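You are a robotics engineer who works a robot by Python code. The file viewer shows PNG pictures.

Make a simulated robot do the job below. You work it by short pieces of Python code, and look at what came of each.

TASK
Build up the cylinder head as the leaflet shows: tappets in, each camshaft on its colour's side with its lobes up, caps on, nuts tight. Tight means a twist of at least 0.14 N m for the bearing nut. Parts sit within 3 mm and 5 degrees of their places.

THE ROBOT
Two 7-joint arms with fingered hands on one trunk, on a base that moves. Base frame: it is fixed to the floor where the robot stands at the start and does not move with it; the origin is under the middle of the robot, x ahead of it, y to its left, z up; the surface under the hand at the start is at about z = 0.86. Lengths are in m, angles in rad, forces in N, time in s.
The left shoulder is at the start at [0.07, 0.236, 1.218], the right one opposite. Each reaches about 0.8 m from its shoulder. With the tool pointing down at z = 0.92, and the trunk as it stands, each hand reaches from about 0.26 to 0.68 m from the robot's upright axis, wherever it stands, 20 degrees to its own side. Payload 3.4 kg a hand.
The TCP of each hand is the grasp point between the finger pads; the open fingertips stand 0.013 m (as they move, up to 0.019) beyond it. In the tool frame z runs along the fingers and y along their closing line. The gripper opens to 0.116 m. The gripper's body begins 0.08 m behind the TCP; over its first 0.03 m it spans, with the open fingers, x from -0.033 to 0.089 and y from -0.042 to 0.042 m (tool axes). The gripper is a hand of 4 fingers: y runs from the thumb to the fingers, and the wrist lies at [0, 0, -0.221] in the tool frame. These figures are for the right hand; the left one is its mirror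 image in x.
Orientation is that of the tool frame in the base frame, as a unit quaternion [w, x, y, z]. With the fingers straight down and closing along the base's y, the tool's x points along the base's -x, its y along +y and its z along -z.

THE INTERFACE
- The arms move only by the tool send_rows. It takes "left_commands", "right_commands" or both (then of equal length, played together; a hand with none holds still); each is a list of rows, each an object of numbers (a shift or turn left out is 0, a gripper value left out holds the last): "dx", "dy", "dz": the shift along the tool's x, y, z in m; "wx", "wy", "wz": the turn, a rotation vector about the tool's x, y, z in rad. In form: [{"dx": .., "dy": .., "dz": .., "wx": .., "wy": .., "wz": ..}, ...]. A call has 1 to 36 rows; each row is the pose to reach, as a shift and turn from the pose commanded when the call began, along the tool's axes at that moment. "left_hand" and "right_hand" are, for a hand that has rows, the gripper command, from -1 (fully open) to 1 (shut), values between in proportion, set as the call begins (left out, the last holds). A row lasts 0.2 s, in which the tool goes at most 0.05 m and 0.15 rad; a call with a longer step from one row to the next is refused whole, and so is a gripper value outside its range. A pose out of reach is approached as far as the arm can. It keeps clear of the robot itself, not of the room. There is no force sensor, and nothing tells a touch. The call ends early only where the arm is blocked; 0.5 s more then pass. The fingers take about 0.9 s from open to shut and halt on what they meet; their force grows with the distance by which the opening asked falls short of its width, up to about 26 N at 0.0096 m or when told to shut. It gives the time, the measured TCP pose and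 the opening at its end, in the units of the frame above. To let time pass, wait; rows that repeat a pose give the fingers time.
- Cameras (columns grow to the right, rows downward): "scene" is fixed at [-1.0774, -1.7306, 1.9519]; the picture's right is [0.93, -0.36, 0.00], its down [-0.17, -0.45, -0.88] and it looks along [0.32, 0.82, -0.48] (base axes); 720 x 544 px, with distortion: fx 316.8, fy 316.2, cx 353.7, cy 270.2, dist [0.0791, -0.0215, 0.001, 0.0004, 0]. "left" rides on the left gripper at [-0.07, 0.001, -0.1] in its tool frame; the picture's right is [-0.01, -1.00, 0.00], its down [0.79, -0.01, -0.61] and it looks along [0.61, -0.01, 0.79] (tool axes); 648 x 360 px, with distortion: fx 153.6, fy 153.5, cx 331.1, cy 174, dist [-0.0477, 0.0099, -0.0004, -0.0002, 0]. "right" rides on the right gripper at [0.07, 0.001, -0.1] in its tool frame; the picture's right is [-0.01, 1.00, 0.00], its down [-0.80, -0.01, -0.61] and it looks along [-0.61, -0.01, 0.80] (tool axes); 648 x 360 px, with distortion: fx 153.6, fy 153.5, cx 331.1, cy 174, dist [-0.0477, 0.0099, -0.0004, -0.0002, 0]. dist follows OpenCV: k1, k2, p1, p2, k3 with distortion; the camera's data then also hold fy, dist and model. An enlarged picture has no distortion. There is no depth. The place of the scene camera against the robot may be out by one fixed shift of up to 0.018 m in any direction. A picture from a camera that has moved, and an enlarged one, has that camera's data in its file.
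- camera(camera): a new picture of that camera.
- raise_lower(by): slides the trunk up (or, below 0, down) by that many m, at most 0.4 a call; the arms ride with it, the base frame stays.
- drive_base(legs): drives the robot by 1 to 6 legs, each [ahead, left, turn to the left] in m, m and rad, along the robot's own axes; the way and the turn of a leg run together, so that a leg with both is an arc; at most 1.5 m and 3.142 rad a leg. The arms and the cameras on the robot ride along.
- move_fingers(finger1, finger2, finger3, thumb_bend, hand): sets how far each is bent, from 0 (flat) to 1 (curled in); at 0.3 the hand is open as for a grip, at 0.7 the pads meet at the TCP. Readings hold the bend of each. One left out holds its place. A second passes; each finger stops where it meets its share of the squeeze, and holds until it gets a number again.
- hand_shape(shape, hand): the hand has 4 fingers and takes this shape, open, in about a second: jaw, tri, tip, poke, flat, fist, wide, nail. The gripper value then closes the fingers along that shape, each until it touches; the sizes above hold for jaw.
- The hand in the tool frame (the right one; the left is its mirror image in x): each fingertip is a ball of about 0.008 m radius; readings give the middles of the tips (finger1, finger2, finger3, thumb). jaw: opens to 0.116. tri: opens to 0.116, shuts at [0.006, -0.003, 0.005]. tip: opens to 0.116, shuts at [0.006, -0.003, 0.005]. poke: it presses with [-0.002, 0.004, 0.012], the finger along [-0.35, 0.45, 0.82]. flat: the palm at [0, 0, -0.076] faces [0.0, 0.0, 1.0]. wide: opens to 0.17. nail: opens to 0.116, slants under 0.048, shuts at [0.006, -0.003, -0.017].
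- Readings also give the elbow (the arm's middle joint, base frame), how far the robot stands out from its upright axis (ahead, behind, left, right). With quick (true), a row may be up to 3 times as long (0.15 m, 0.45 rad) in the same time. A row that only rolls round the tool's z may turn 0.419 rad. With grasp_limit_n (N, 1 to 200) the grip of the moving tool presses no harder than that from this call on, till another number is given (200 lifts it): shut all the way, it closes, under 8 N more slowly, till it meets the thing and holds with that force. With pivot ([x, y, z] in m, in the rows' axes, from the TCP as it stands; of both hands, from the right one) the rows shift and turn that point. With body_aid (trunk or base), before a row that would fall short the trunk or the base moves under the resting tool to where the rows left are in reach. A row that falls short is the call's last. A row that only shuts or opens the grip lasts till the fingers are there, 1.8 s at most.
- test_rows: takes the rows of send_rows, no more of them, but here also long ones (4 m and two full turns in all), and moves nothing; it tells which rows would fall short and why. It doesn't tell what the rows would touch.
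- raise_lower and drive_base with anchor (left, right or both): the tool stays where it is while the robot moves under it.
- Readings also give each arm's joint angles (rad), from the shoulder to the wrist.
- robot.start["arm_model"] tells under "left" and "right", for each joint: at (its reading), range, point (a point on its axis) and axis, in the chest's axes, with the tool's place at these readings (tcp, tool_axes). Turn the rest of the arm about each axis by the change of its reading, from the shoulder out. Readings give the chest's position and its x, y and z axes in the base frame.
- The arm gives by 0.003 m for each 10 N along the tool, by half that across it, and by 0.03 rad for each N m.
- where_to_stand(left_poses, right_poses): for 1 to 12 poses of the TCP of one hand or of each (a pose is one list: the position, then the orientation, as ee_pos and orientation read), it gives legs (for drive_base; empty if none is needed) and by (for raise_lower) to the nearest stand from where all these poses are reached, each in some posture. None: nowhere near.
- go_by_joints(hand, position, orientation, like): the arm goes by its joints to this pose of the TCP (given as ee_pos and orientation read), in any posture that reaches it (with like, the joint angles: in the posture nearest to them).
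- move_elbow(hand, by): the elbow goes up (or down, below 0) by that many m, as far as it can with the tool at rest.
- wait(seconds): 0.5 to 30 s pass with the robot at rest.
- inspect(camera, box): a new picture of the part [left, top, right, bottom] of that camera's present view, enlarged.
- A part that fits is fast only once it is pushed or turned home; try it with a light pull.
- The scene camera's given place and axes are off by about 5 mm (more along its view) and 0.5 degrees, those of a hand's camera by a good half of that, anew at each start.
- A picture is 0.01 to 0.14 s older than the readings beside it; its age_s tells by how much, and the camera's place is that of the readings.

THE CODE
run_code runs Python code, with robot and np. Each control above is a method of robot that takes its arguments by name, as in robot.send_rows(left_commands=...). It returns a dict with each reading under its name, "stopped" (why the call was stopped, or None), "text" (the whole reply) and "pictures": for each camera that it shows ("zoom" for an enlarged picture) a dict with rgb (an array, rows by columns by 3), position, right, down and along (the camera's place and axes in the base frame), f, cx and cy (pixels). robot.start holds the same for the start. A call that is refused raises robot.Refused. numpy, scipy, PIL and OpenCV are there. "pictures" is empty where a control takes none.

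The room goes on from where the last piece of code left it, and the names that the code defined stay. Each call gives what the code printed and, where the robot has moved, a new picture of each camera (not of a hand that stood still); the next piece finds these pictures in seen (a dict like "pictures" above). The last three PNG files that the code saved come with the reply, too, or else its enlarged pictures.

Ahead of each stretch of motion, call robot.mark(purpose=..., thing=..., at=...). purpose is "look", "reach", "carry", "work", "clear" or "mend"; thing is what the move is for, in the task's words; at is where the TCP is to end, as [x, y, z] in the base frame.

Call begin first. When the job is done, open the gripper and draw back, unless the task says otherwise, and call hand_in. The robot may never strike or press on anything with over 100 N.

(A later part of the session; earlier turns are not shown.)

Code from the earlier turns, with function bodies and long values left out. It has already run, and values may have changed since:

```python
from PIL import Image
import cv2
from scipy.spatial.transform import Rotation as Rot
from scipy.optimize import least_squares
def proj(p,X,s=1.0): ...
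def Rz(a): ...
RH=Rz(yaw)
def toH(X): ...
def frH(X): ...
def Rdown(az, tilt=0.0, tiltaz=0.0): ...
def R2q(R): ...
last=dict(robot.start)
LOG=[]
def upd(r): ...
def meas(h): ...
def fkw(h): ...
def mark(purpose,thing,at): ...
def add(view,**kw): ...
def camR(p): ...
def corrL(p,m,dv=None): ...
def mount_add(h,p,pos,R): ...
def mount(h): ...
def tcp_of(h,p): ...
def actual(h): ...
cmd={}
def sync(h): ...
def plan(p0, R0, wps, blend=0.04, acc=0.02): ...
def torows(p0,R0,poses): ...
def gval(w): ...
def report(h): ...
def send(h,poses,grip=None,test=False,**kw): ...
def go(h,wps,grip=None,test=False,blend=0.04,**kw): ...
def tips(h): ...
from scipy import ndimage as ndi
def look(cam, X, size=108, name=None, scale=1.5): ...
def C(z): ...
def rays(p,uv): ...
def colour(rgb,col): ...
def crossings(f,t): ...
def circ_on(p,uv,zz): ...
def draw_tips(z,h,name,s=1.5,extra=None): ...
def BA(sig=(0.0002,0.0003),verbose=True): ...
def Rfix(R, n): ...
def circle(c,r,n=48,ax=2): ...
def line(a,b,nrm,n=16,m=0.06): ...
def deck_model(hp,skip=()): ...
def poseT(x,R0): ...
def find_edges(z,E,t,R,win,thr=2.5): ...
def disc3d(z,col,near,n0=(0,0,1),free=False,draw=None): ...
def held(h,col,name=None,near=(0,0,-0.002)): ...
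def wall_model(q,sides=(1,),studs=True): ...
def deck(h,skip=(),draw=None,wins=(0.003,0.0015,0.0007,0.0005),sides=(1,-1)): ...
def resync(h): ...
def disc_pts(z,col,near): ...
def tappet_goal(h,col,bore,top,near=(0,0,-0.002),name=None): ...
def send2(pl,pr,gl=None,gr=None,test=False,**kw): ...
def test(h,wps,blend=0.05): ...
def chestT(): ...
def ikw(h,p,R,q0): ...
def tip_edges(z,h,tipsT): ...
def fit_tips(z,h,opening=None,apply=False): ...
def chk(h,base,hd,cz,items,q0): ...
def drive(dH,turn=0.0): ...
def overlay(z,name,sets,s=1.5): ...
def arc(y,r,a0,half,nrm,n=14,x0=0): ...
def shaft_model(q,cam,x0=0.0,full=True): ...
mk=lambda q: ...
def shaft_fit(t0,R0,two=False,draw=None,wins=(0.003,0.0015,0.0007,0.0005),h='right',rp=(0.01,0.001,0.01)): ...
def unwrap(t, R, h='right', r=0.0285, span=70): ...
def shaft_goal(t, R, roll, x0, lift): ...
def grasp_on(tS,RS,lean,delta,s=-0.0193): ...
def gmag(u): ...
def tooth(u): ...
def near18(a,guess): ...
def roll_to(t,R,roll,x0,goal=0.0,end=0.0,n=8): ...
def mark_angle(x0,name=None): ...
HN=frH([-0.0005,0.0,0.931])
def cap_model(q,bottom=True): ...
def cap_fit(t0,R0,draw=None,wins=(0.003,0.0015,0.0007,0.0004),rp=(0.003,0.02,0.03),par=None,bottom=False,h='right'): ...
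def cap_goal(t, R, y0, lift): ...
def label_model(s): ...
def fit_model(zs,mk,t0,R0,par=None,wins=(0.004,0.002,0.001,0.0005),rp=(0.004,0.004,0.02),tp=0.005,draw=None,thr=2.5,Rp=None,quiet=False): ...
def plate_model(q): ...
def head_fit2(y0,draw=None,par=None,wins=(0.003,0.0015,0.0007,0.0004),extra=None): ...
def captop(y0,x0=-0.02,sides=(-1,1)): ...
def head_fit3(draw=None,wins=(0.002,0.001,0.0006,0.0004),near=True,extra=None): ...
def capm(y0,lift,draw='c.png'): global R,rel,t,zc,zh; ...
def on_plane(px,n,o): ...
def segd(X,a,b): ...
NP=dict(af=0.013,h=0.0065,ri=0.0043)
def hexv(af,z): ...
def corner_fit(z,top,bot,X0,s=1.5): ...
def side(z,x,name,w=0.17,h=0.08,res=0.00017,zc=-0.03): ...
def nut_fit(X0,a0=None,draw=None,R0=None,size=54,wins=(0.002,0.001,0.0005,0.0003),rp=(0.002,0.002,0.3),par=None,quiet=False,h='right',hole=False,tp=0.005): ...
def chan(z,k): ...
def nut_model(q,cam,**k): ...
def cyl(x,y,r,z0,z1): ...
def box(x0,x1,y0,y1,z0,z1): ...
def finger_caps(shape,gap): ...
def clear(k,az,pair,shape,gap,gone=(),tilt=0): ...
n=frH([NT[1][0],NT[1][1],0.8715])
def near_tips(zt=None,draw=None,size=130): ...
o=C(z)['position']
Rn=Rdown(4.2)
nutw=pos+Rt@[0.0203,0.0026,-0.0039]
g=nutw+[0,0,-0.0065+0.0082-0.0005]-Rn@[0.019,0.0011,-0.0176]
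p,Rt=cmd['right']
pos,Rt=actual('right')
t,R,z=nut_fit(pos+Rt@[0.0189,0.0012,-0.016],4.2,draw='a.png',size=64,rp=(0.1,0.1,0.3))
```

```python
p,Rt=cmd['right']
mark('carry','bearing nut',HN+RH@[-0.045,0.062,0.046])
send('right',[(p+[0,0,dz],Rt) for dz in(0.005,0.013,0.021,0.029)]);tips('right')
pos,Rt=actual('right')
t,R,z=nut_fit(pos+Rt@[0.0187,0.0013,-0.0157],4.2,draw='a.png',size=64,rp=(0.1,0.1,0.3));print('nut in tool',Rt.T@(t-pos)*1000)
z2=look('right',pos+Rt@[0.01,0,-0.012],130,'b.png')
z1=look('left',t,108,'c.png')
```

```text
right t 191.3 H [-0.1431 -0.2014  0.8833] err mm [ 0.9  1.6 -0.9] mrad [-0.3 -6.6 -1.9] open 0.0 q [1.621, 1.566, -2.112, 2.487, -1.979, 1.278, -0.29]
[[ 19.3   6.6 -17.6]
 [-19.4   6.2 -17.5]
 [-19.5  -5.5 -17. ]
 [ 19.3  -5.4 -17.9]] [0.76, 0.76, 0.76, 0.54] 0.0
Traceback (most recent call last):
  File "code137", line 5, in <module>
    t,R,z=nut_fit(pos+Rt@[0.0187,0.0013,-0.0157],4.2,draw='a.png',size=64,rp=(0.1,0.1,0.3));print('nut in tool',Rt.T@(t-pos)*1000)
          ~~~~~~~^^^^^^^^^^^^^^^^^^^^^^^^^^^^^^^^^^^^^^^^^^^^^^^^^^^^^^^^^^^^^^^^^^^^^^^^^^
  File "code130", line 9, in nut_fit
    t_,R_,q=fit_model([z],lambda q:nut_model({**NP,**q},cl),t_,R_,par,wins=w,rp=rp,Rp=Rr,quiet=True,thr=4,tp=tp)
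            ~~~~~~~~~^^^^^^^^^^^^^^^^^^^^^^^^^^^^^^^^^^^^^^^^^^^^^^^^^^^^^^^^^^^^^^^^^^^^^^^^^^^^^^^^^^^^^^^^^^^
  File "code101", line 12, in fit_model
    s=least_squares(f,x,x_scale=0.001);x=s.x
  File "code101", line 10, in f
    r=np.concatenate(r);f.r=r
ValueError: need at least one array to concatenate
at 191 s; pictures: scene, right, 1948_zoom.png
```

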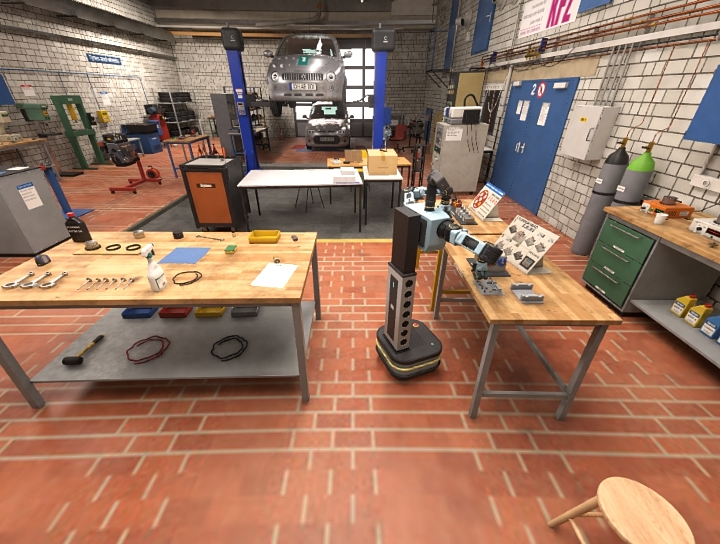

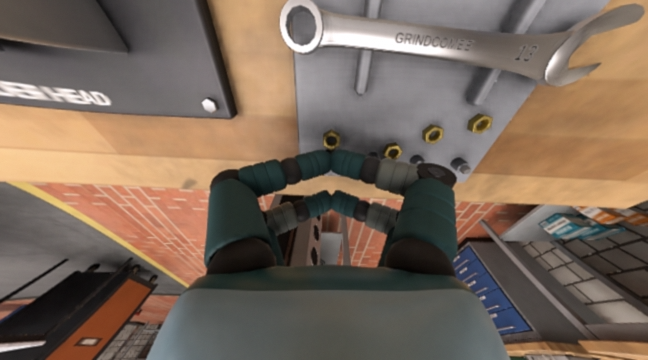

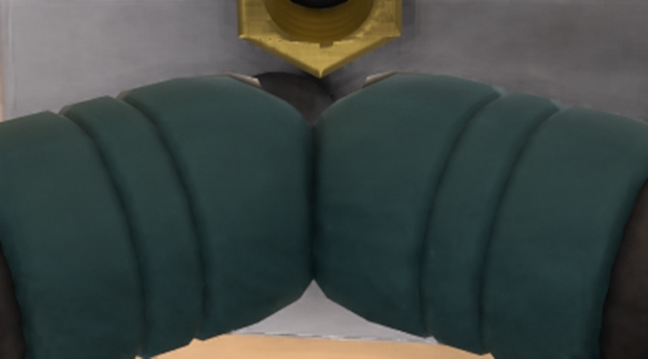

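```python
pos,Rt=actual('right')
t,R,z=nut_fit(frH([-0.1255,-0.2005,0.8715]),4.2,draw='a.png',size=64);print('nut in tool',Rt.T@(t-pos)*1000)
def onplane(t,z,zz=0.8715):
    o=C(z)['position'];return o+(t-o)*(zz-o[2])/(t[2]-o[2])
print(toH(onplane(t,z)),Rt.T@(onplane(t,z)-pos)*1000)
for L in LOG[-5:]: print(L['time_s'],toH(L['right_ee_pos']),L['right_joint angles'],L['chest position'])
z2=look('right',pos+Rt@[-0.019,0,-0.012],64,'b.png')
z1=look('left',pos+Rt@[0.0,0,-0.012],108,'c.png')
```

```text
nut inl 59 / 72 H [-124.08 -201.25  871.35] corner az 4.1 axis [0.01 0.  ] {}
nut in tool [18.889   1.1728 12.0813]
[-0.124  -0.2012  0.8715] [18.9593  1.173  11.9316]
185.8 [-0.1243 -0.2884  0.9127] [1.717, 1.943, -2.046, 2.436, -1.869, 1.398, -0.667] [0.0197, -0.0938, 1.22]
187.9 [-0.1442 -0.2005  0.8674] [1.611, 1.527, -2.159, 2.456, -2.011, 1.232, -0.253] [0.0213, -0.0947, 1.2173]
189.0 [-0.1414 -0.2016  0.8563] [1.583, 1.51, -2.173, 2.431, -2.049, 1.197, -0.258] [0.0208, -0.0945, 1.2174]
189.9 [-0.1423 -0.2009  0.8558] [1.581, 1.506, -2.175, 2.431, -2.054, 1.194, -0.255] [0.0195, -0.0934, 1.2166]
191.3 [-0.1419 -0.201   0.8844] [1.621, 1.566, -2.112, 2.487, -1.979, 1.278, -0.29] [0.0201, -0.0938, 1.2167]
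at 191 s; pictures: a.png, b.png, c.png
```

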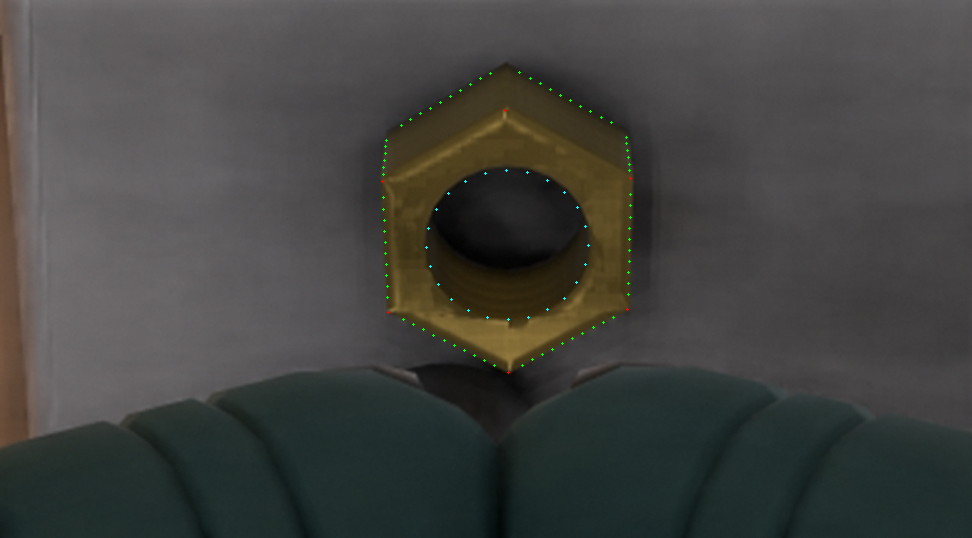

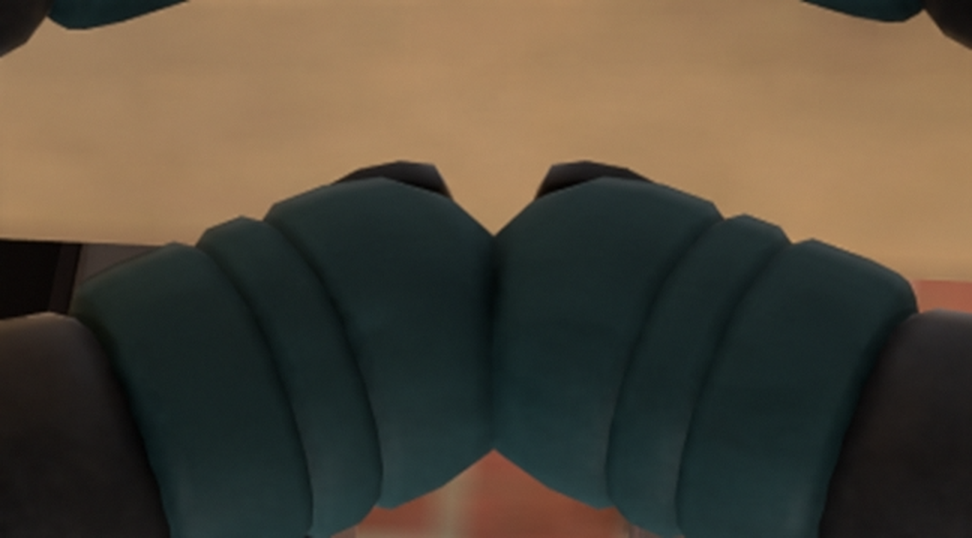

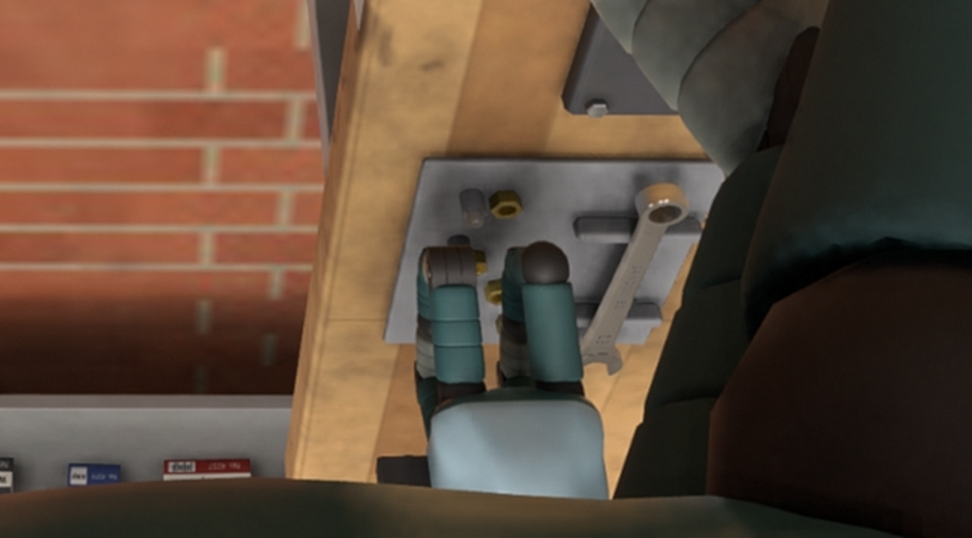

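```python
p,Rt=cmd['right']
mark('mend','bearing nut',p-[0,0,0.032])
send('right',[(p-[0,0,dz],Rt) for dz in(0.004,0.009,0.014,0.018)],grip=gval(0.022));tips('right')
if last['right_opening']>0.018:
    send('right',[(p-[0,0,dz],Rt) for dz in(0.023,0.027,0.030,0.032)]);tips('right')
pos,Rt=actual('right')
t,R,z=nut_fit(pos+Rt@[0.0187,0.0013,-0.017],4.2,draw='a.png',size=64);print('nut in tool',Rt.T@(t-pos)*1000)
T_=near_tips(-0.0176,'b.png')
```

```text
right t 192.6 H [-0.1433 -0.2014  0.8645] err mm [ 0.7  1.6 -1.7] mrad [-1.1 -5.6 -2.3] open 0.0218 q [1.58, 1.529, -2.136, 2.45, -2.025, 1.225, -0.271]
[[ 19.3  18.4 -17.2]
 [-19.   18.6 -16.2]
 [-19.2 -18.9 -16.2]
 [ 18.9 -19.1 -17.2]] [0.68, 0.68, 0.67, 0.48] 0.0218
right t 194.0 H [-0.144  -0.2022  0.8561] err mm [-0.   0.8  3.9] mrad [-0.1 -4.   0.8] open 0.0222 q [1.553, 1.506, -2.149, 2.426, -2.051, 1.194, -0.26]
[[ 18.4  18.2 -18.2]
 [-19.5  19.6 -17.3]
 [-19.2 -18.1 -18. ]
 [ 18.4 -19.  -18.1]] [0.68, 0.68, 0.68, 0.48] 0.0222
nut inl 57 / 72 H [-125.33 -202.14  872.78] corner az 3.9 axis [ 0. -0.] {}
nut in tool [ 18.7151   1.3363 -16.6003]
near tips seen [[18.3, 19.64, -17.6, 8.07], [18.44, -18.48, -17.6, 8.08]]
at 194 s; pictures: scene, right, a.png, b.png
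```

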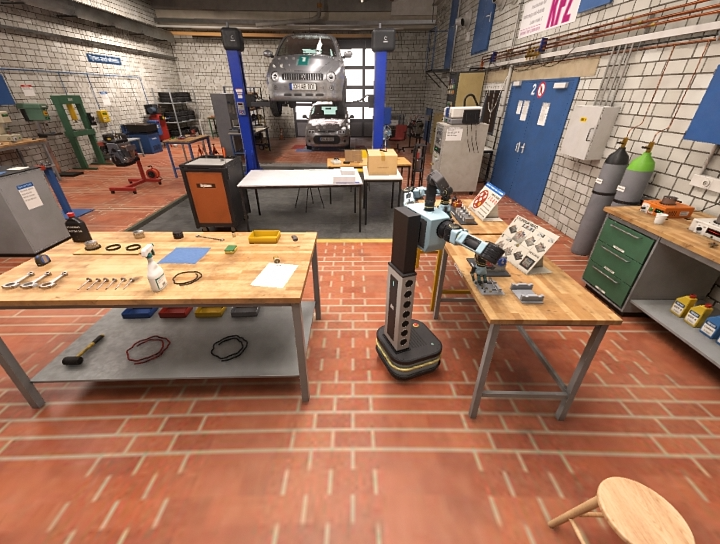

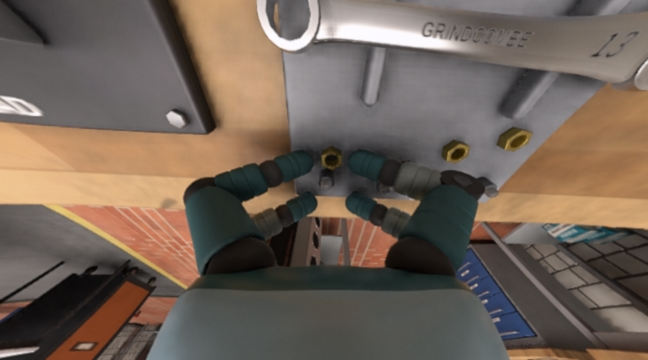

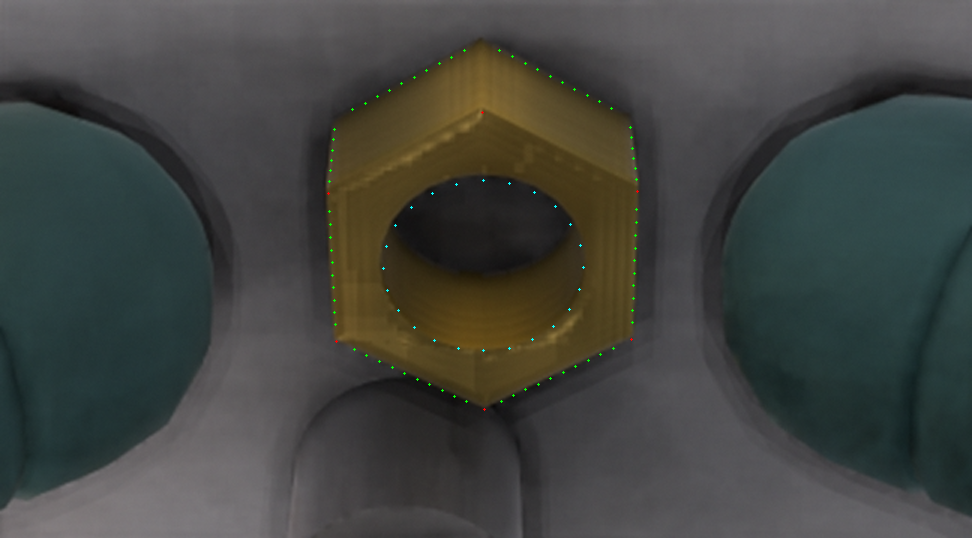

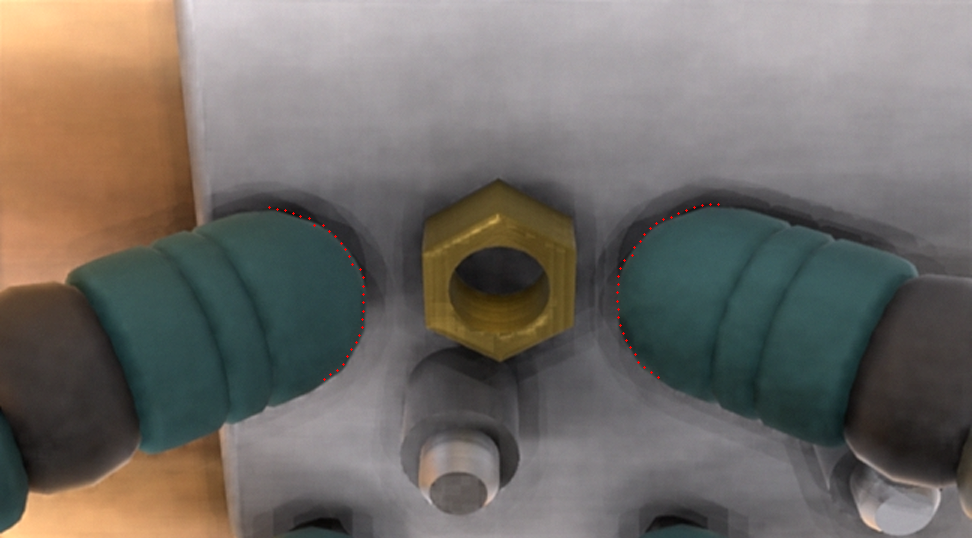

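```python
p,Rt=cmd['right']
send('right',[(p,Rt)],grip=1.0,grasp_limit_n=5);tips('right')
def nutm(draw='a.png',g=(0.0187,0.0013,-0.0165),a=None):
    global t,R,zn_
    pos,Rt=actual('right')
    t,R,zn_=nut_fit(pos+Rt@np.array(g),R0=Rt@np.diag([1,-1,-1]) if a is None else Rt@np.diag([1,-1,-1])@Rz(np.radians(a)),draw=draw,size=64,rp=(0.1,0.1,0.3),tp=0.002)
    print('nut in tool',np.round(Rt.T@(t-pos)*1000,2),'rot',np.round(np.degrees(Rot.from_matrix(Rt.T@R@np.diag([1,-1,-1])).as_rotvec()),1))
nutm()
pos,Rt=actual('right');z2=look('right',pos+Rt@[0.01,0,-0.012],130,'b.png')
```

```text
right t 194.9 H [-0.1424 -0.2006  0.8547] err mm [1.6 2.4 2.5] mrad [ -0.7 -12.1  -0.4] open 0.0073 q [1.553, 1.504, -2.147, 2.428, -2.054, 1.192, -0.257]
[[ 18.5  13.2 -18. ]
 [-19.   10.7 -17.2]
 [-18.1 -11.6 -17.9]
 [ 18.8 -12.  -18.1]] [0.72, 0.73, 0.74, 0.48] 0.0073
nut inl 38 / 72 H [-124.88 -200.48  870.86] corner az 4.2 axis [-0.09  0.06] {}
nut in tool [ 17.7    1.21 -15.98] rot [ 0.  -0.6  0. ]
at 195 s; pictures: scene, right, a.png, b.png
```

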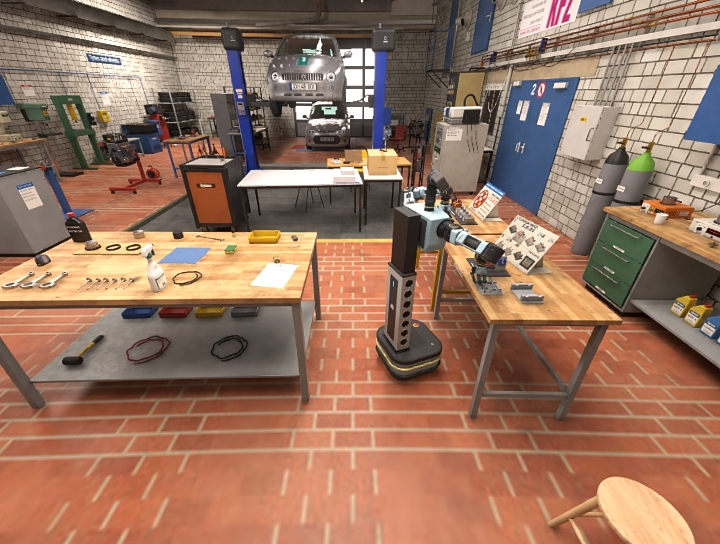

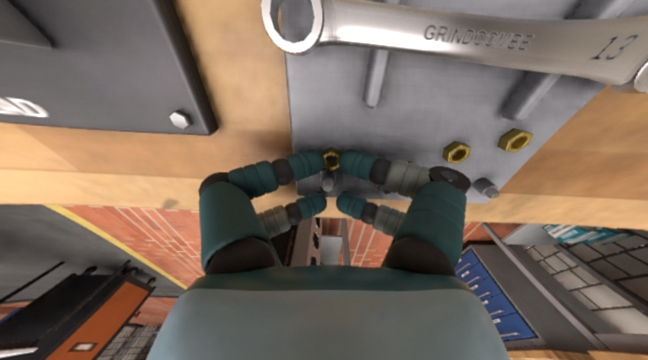

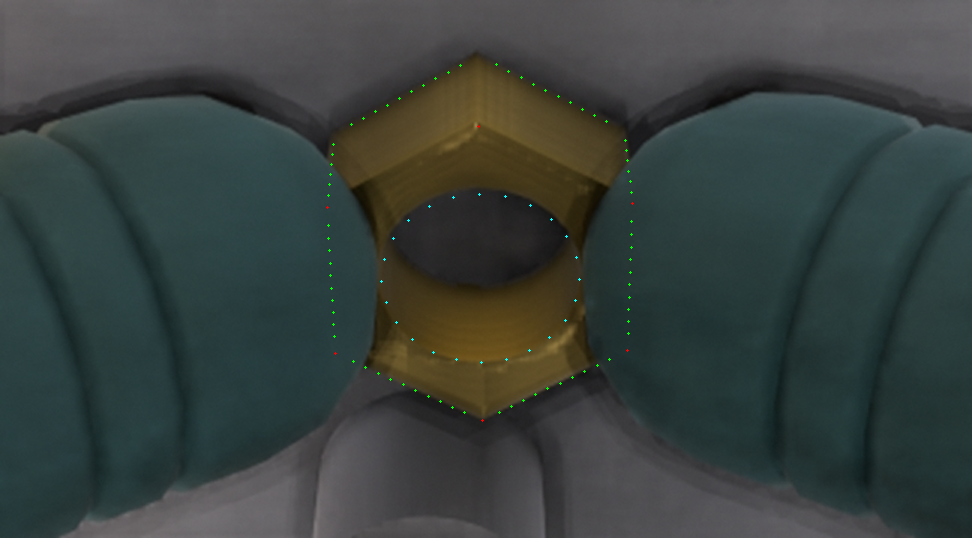

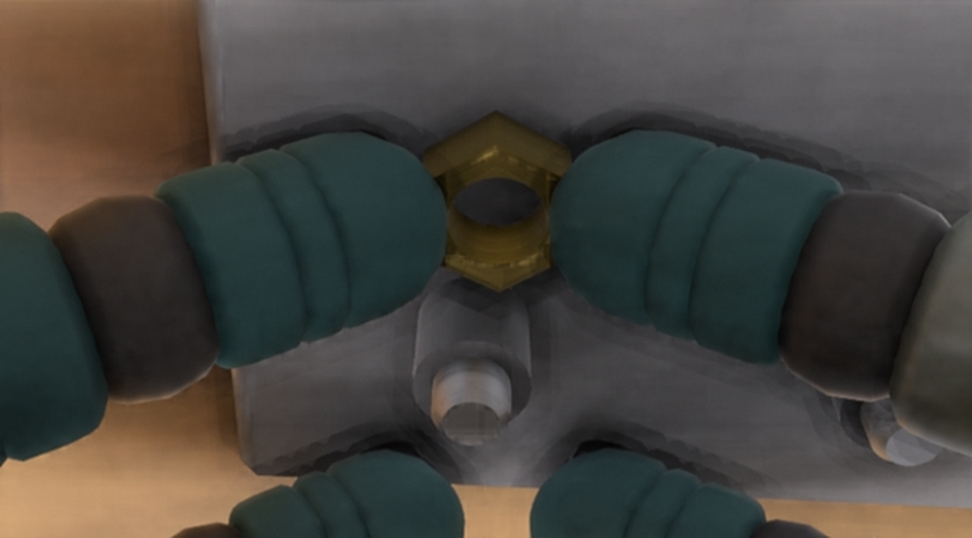

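```python
p,Rt=cmd['right']
send('right',[(p,Rt)],grip=1.0,grasp_limit_n=13);tips('right')
nutm()
pos,Rt=actual('right');z2=look('right',pos+Rt@[0.01,0,-0.012],130,'b.png')
```

```text
right t 195.7 H [-0.1429 -0.2003  0.8542] err mm [1.1 2.7 2. ] mrad [ 0.7 -8.8 -0.7] open 0.0069 q [1.55, 1.503, -2.15, 2.424, -2.058, 1.189, -0.255]
[[ 18.4  11.4 -19.9]
 [-19.    6.5 -20.1]
 [-19.   -4.7 -20.1]
 [ 17.9 -10.6 -19.9]] [0.74, 0.77, 0.77, 0.48] 0.0069
nut inl 33 / 72 H [-125.36 -199.67  872.24] corner az 4.4 axis [ 0.17 -0.15] {}
nut in tool [ 17.69   0.67 -17.9 ] rot [ 0.2 -0.7 -0.3]
at 196 s; pictures: scene, a.png, b.png
```

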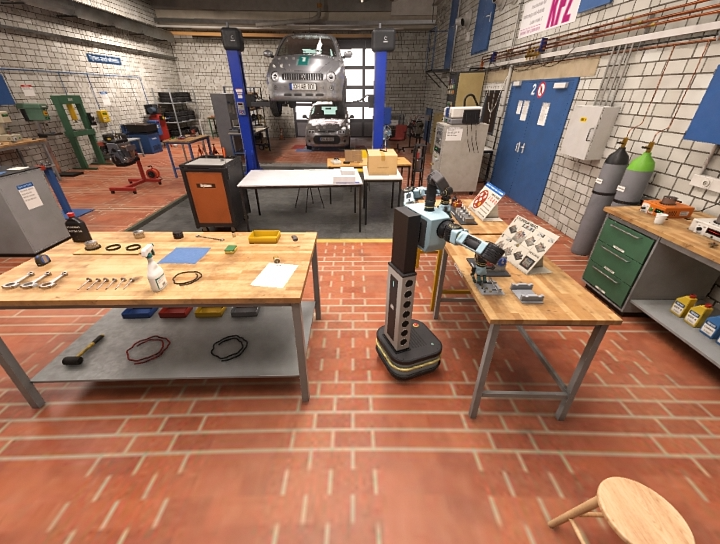

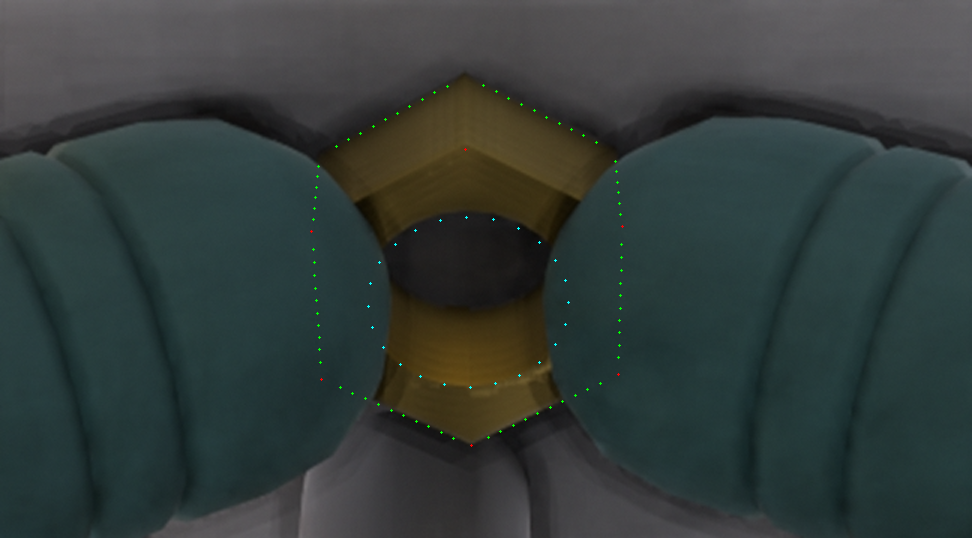

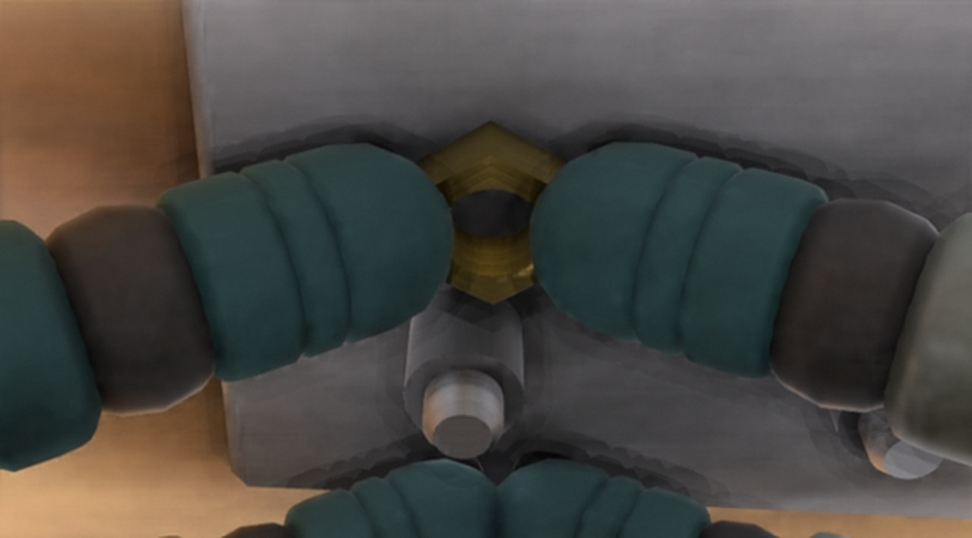

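```python
p,Rt=cmd['right']
send('right',[(p-[0,0,0.0015],Rt),(p-[0,0,0.003],Rt),(p-[0,0,0.003],Rt)],grip=1.0,grasp_limit_n=200);tips('right')
nutm(g=(0.0177,0.0007,-0.0195))
pos,Rt=actual('right');z2=look('right',pos+Rt@[0.01,0,-0.014],130,'b.png')
z1=look('scene',t,26,'c.png',1.3)
```

```text
right t 196.5 H [-0.143  -0.2     0.8546] err mm [1.  3.  5.4] mrad [  1.2 -10.8  -0.6] open 0.0069 q [1.55, 1.503, -2.15, 2.424, -2.059, 1.187, -0.255]
[[ 19.4  11.9 -18.6]
 [-18.5   5.8 -18.1]
 [-18.9  -5.8 -19.4]
 [ 18.6 -10.5 -19.2]] [0.73, 0.76, 0.77, 0.48] 0.0069
nut inl 38 / 72 H [-125.31 -199.69  872.1 ] corner az 4.2 axis [1.71 0.01] {}
nut in tool [ 17.82   0.93 -17.35] rot [ 0.1 -2.3 -0. ]
at 197 s; pictures: scene, a.png, b.png, c.png
```

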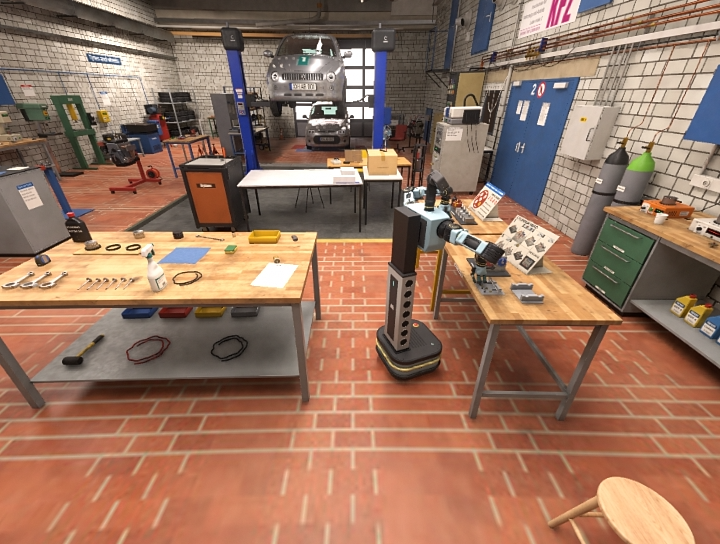

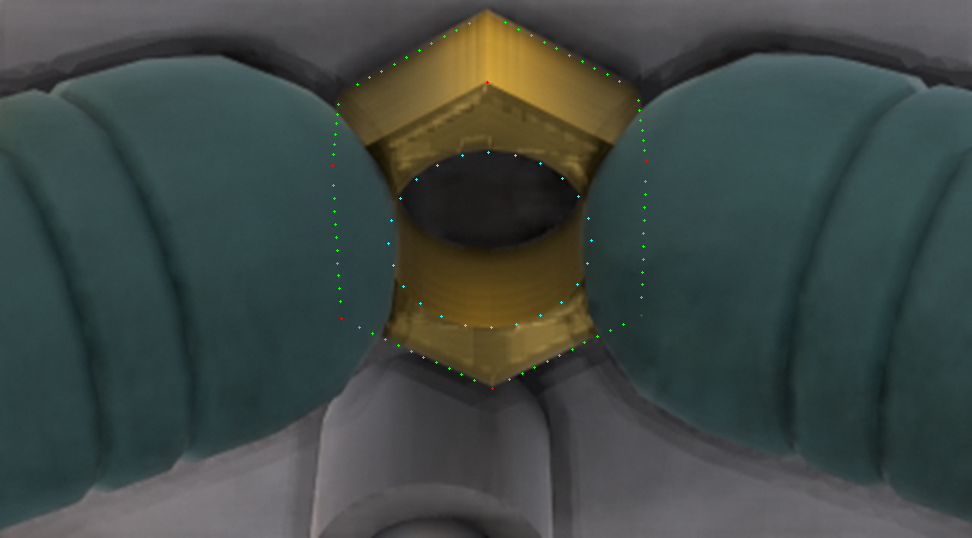

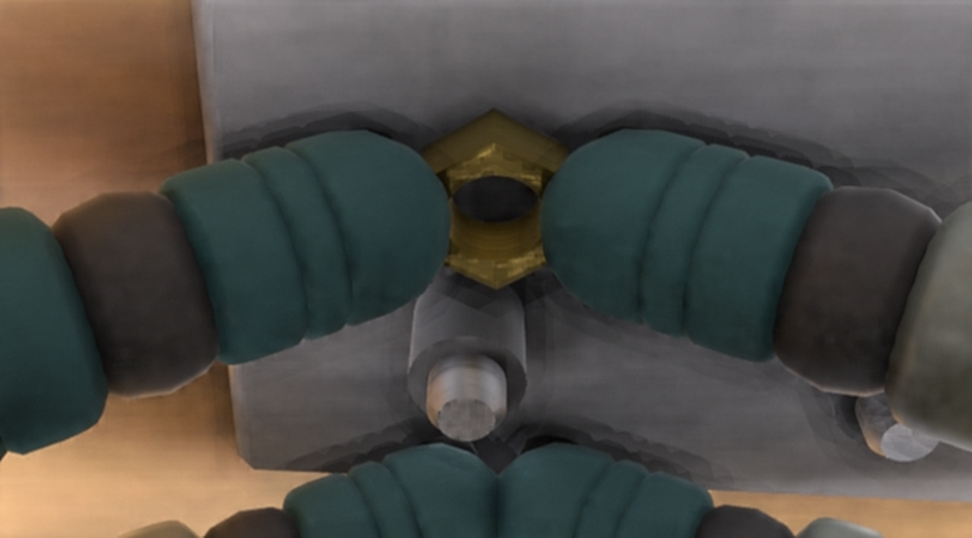

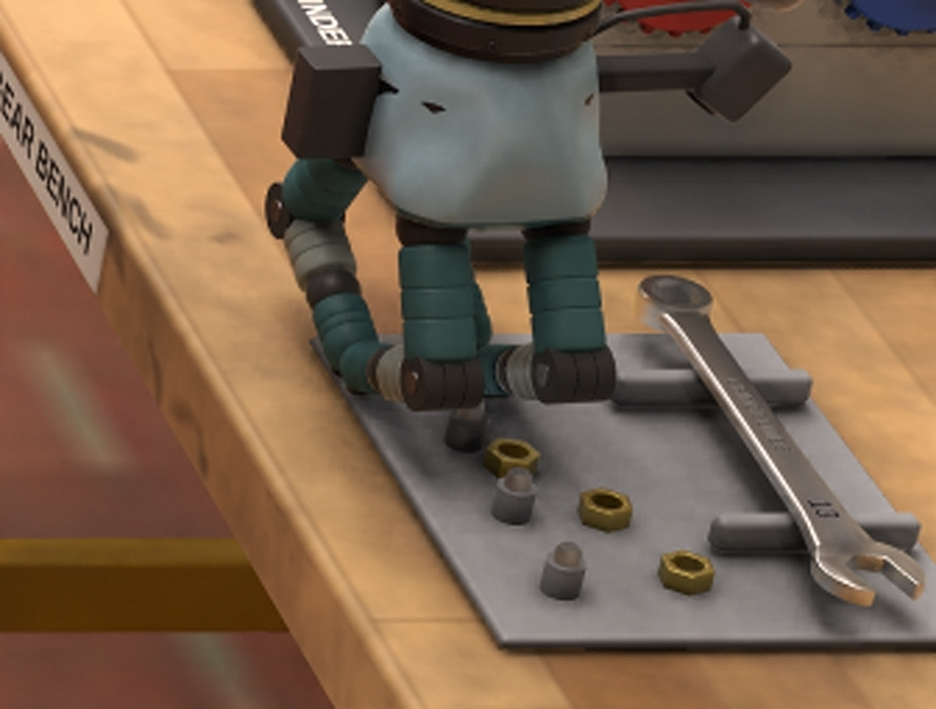

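```python
p,Rt=cmd['right']
send('right',[(p+[0,0,dz],Rt) for dz in(0.004,0.008,0.011)]);tips('right')
pos,Rt=actual('right');z2=look('right',pos+Rt@[0.01,0,-0.014],130,'b.png')
nutm(g=(0.0178,0.0009,-0.0165))
```

```text
right t 197.7 H [-0.144  -0.2025  0.8603] err mm [0.  0.5 0.1] mrad [-1.2 -5.1  1.3] open 0.0032 q [1.557, 1.518, -2.135, 2.44, -2.04, 1.21, -0.264]
[[ 18.9  10.8 -18.6]
 [-18.8   5.7 -18.2]
 [-18.8  -5.8 -17.7]
 [ 18.8  -9.8 -18.3]] [0.74, 0.76, 0.76, 0.49] 0.0032
nut inl 23 / 72 H [-126.   -202.17  872.75] corner az 2.9 axis [ 0.76 -0.13] {}
nut in tool [ 18.     1.02 -12.4 ] rot [ 0.3 -1.   1.4]
at 198 s; pictures: scene, right, b.png, a.png
```

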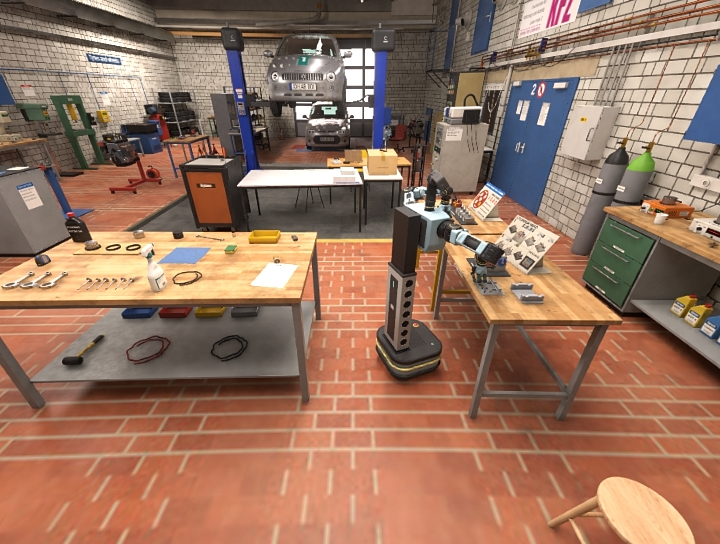

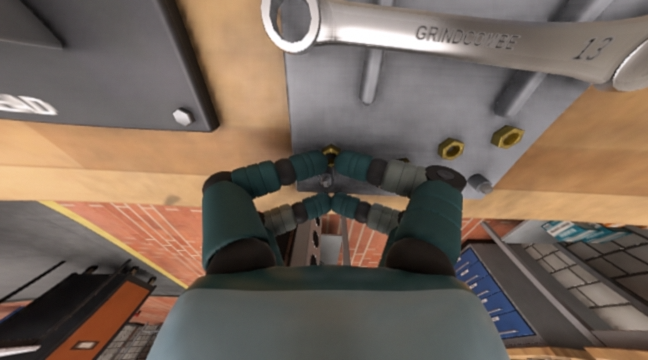

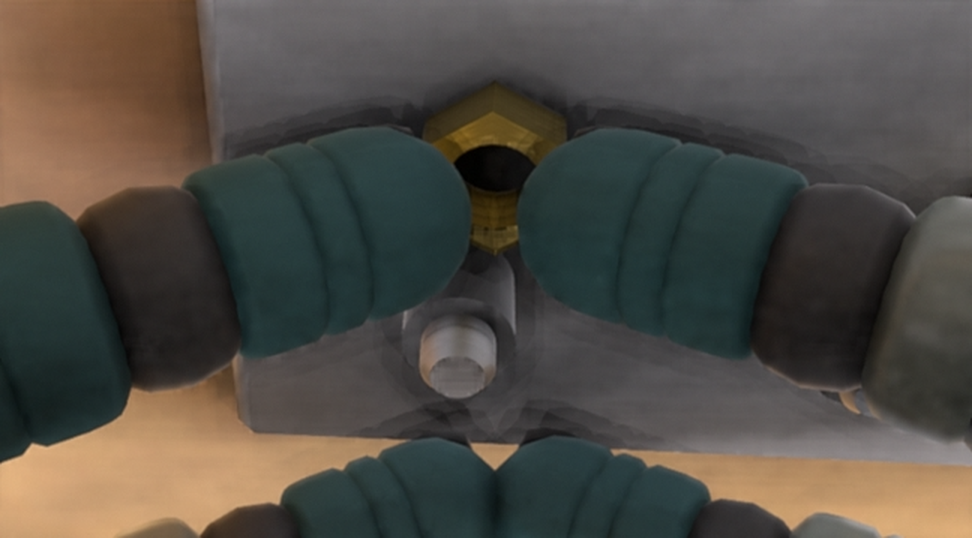

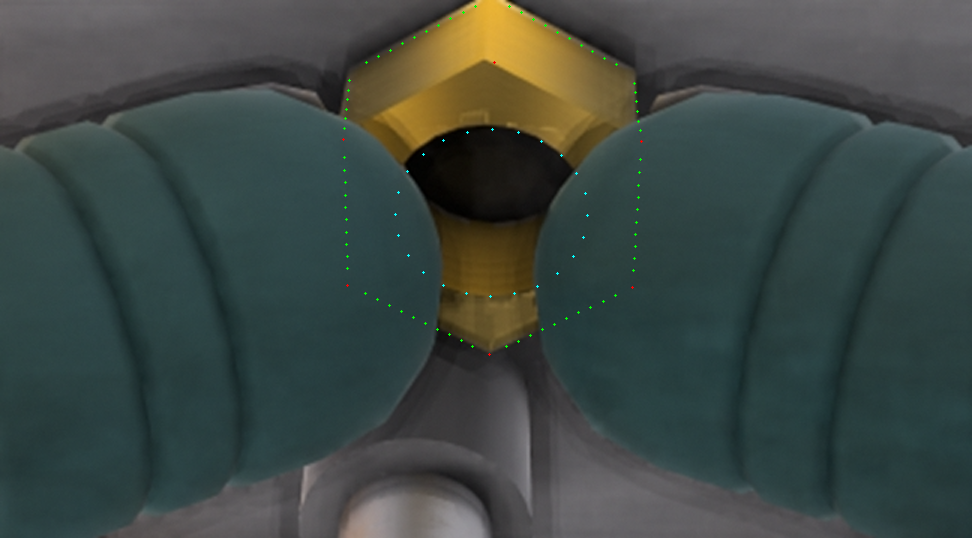

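```python
p,Rt=cmd['right']
send('right',[(p+[0,0,dz],Rt) for dz in(0.002,0.005)]);tips('right')
pos,Rt=actual('right');z2=look('right',pos+Rt@[0.01,0,-0.014],130,'b.png')
nutm(g=(0.018,0.001,-0.011))
```

```text
right t 198.8 H [-0.1443 -0.2017  0.8663] err mm [-0.3  1.4  1.1] mrad [-0.6 -4.1 -1.7] open 0.0014 q [1.564, 1.529, -2.124, 2.449, -2.028, 1.223, -0.271]
[[ 18.8  10.2 -18. ]
 [-19.1   4.5 -18.6]
 [-19.3  -4.7 -18.5]
 [ 19.2  -8.8 -17.9]] [0.74, 0.77, 0.77, 0.5] 0.0014
nut inl 27 / 72 H [-126.63 -201.37  877.56] corner az 6.1 axis [-0.12  2.03] {}
nut in tool [ 17.65   0.98 -11.17] rot [-2.  -0.3 -2. ]
at 199 s; pictures: scene, right, b.png, a.png
```

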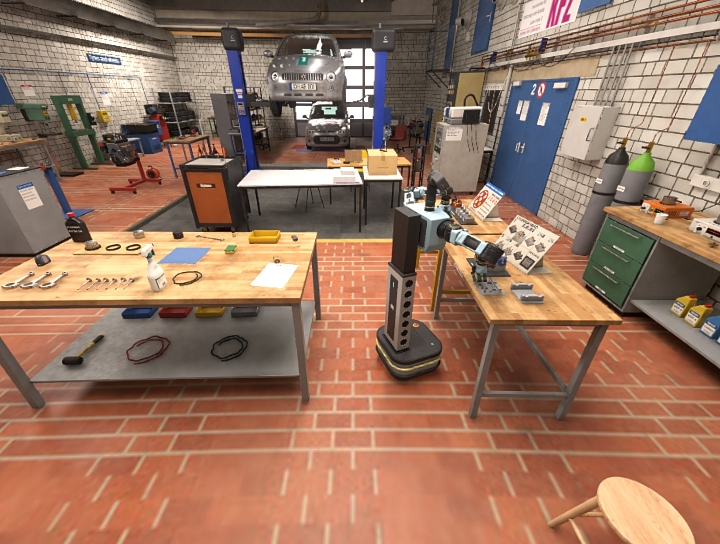

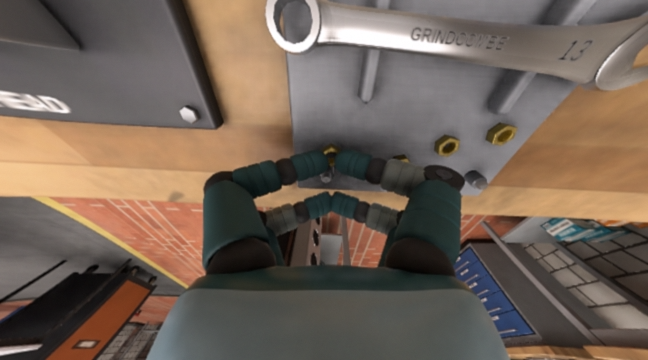

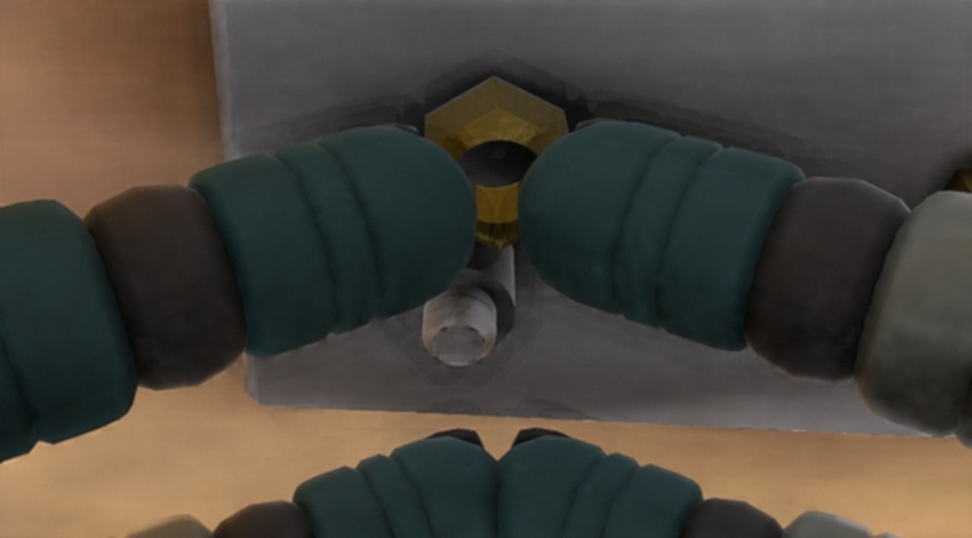

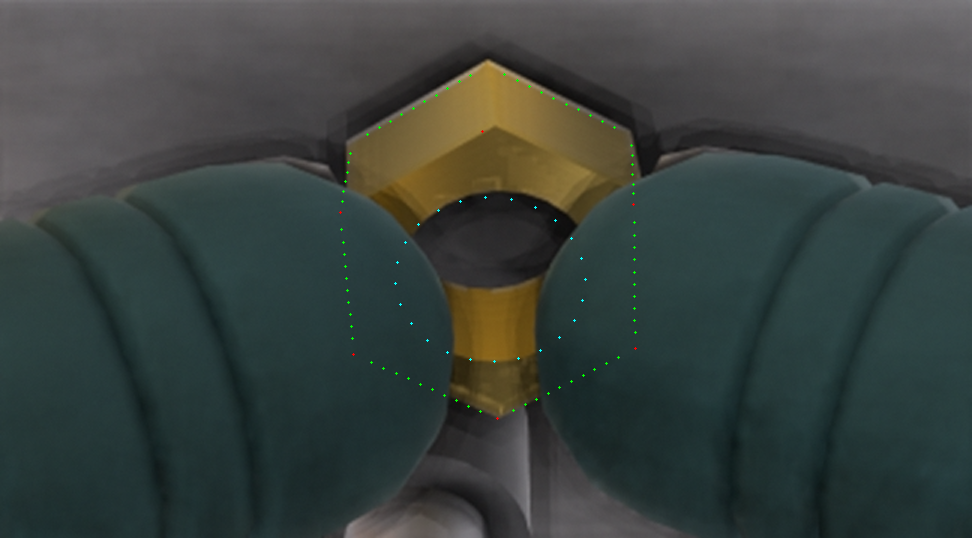

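```python
def arc(c,r,a0,a1,n,sg=1):
    th=np.radians(np.linspace(a0,a1,n));a=np.stack([np.cos(th),np.sin(th),0*th],1);return np.array(c)+r*a,sg*a
def nut_model(q,cam,held=True,thru=True):
    T=hexv(q['af'],0);B=hexv(q['af'],-q['h']);E=[];vis=[];ac=np.degrees(np.arctan2(cam[1],cam[0]))
    for i in range(6):
        n=(T[i]+T[i+1])/2;n/=np.linalg.norm(n);vis.append((cam-T[i])@n>0)
    for i in range(6):
        n=(T[i]+T[i+1])/2;n/=np.linalg.norm(n)
        if vis[i]: E.append((*line(B[i],B[i+1],n,14,0.08),'chroma'))
        else: E.append((*line(T[i],T[i+1],n,14,0.08),'chroma'))
        if vis[i]!=vis[i-1]: E.append((*line(T[i],B[i],T[i]/np.linalg.norm(T[i]),8,0.12),'chroma'))
    if thru:
        E.append((*arc([0,0,0],q['ri'],ac-50,ac+50,16,-1),'chroma'))
        E.append((*arc([0,0,-q['h']],q['ri'],ac+180-45,ac+180+45,14,-1),'chroma'))
    return E
NP['ri']=0.0044
pos,Rt=actual('right')
def nutm(draw='a.png',g=None,par=None,rp=(0.06,0.06,0.1)):
    global t,R,zn_,reln
    pos,Rt=actual('right');g=reln[0] if g is None else np.array(g)
    t,R,zn_=nut_fit(pos+Rt@g,R0=Rt@np.diag([1,-1,-1]),draw=draw,size=64,rp=rp,tp=0.001,par=par,wins=(0.001,0.0006,0.0004,0.0003))
    reln=(Rt.T@(t-pos),Rt.T@R)
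    print('nut in tool',np.round(reln[0]*1000,2),'rot',np.round(np.degrees(Rot.from_matrix(reln[1]@np.diag([1,-1,-1])).as_rotvec()),1))
nutm(g=(0.0177,0.001,-0.0112),par={'ri':0.0044})
nutm('b.png')
zz=look('left',t,108,'c.png')
```

```text
nut inl 59 / 130 H [-126.6  -201.61  877.53] corner az 4.5 axis [ 0.46 -1.98] {'ri': np.float64(0.004450184515179915)}
nut in tool [ 17.66   1.22 -11.15] rot [ 2.1 -0.5 -0.4]
nut inl 60 / 130 H [-126.58 -201.59  877.5 ] corner az 4.7 axis [ 1.05 -1.85] {}
nut in tool [ 17.68   1.2  -11.12] rot [ 2.  -1.1 -0.5]
at 199 s; pictures: a.png, b.png, c.png
```

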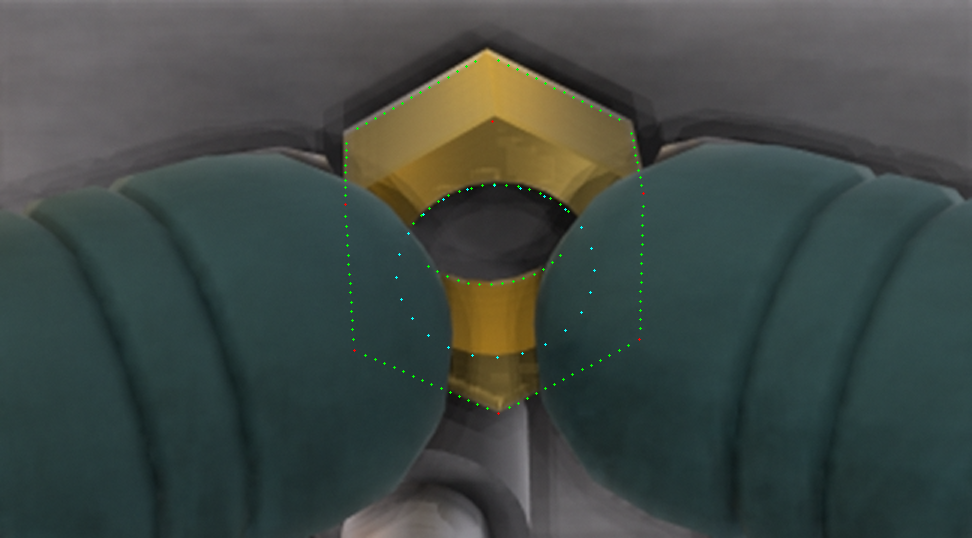

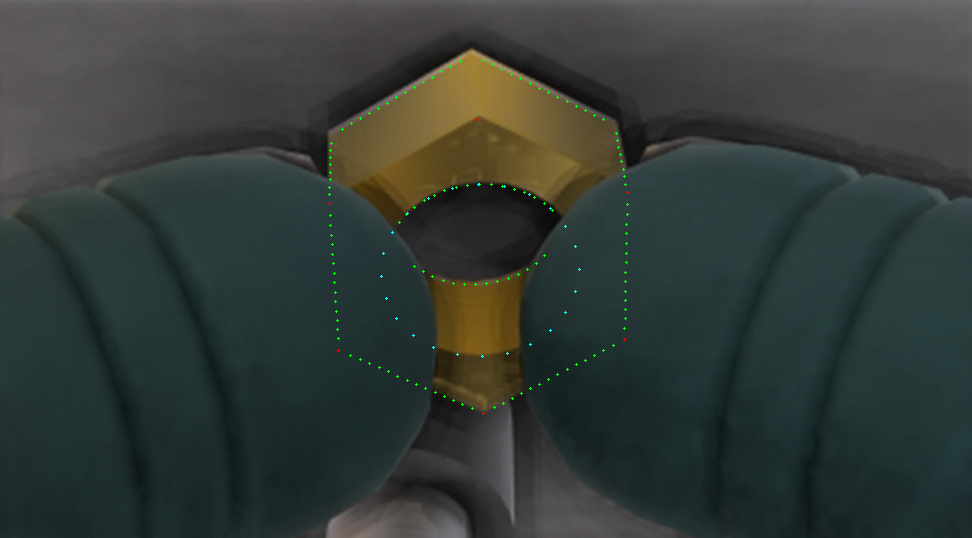

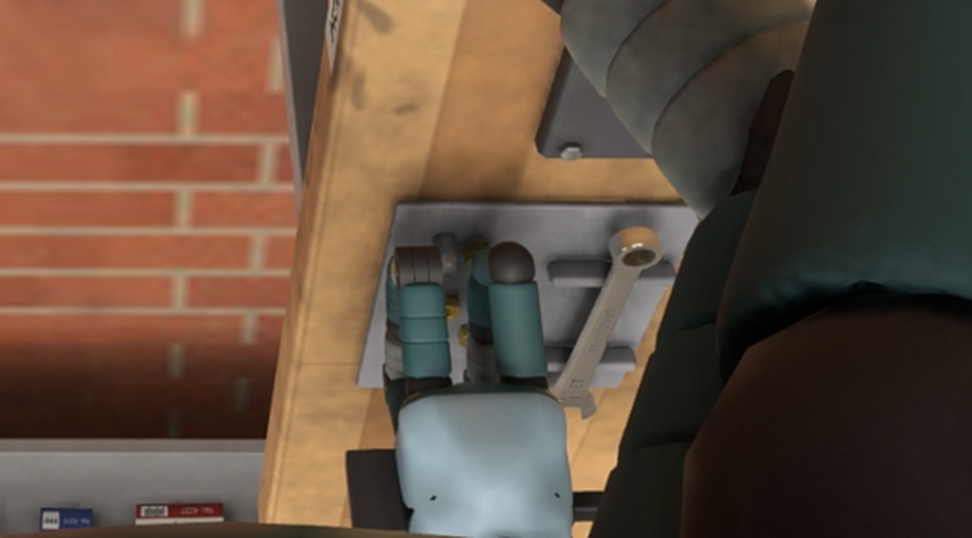

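```python
p,Rt=cmd['right']
mark('carry','bearing nut',HN+RH@[-0.045,0.062,0.05])
send('right',[(p+[0,0,dz],Rt) for dz in(0.001,0.003,0.005,0.007,0.009,0.011,0.012)]);tips('right')
nutm('a.png')
```

```text
right t 200.7 H [-0.144  -0.2021  0.8758] err mm [-0.1  1.  -1.4] mrad [ 0.1 -4.6 -0.4] open 0.0011 q [1.581, 1.555, -2.098, 2.473, -1.998, 1.257, -0.286]
[[ 18.8  10.2 -18. ]
 [-19.1   4.5 -18.6]
 [-19.3  -4.7 -18.5]
 [ 19.2  -8.8 -17.9]] [0.74, 0.77, 0.77, 0.5] 0.0011
nut inl 60 / 130 H [-126.54 -201.93  886.57] corner az 4.8 axis [ 1.75 -1.95] {}
nut in tool [ 17.51   1.14 -10.71] rot [ 2.1 -1.9 -0.6]
at 201 s; pictures: scene, right, a.png
```

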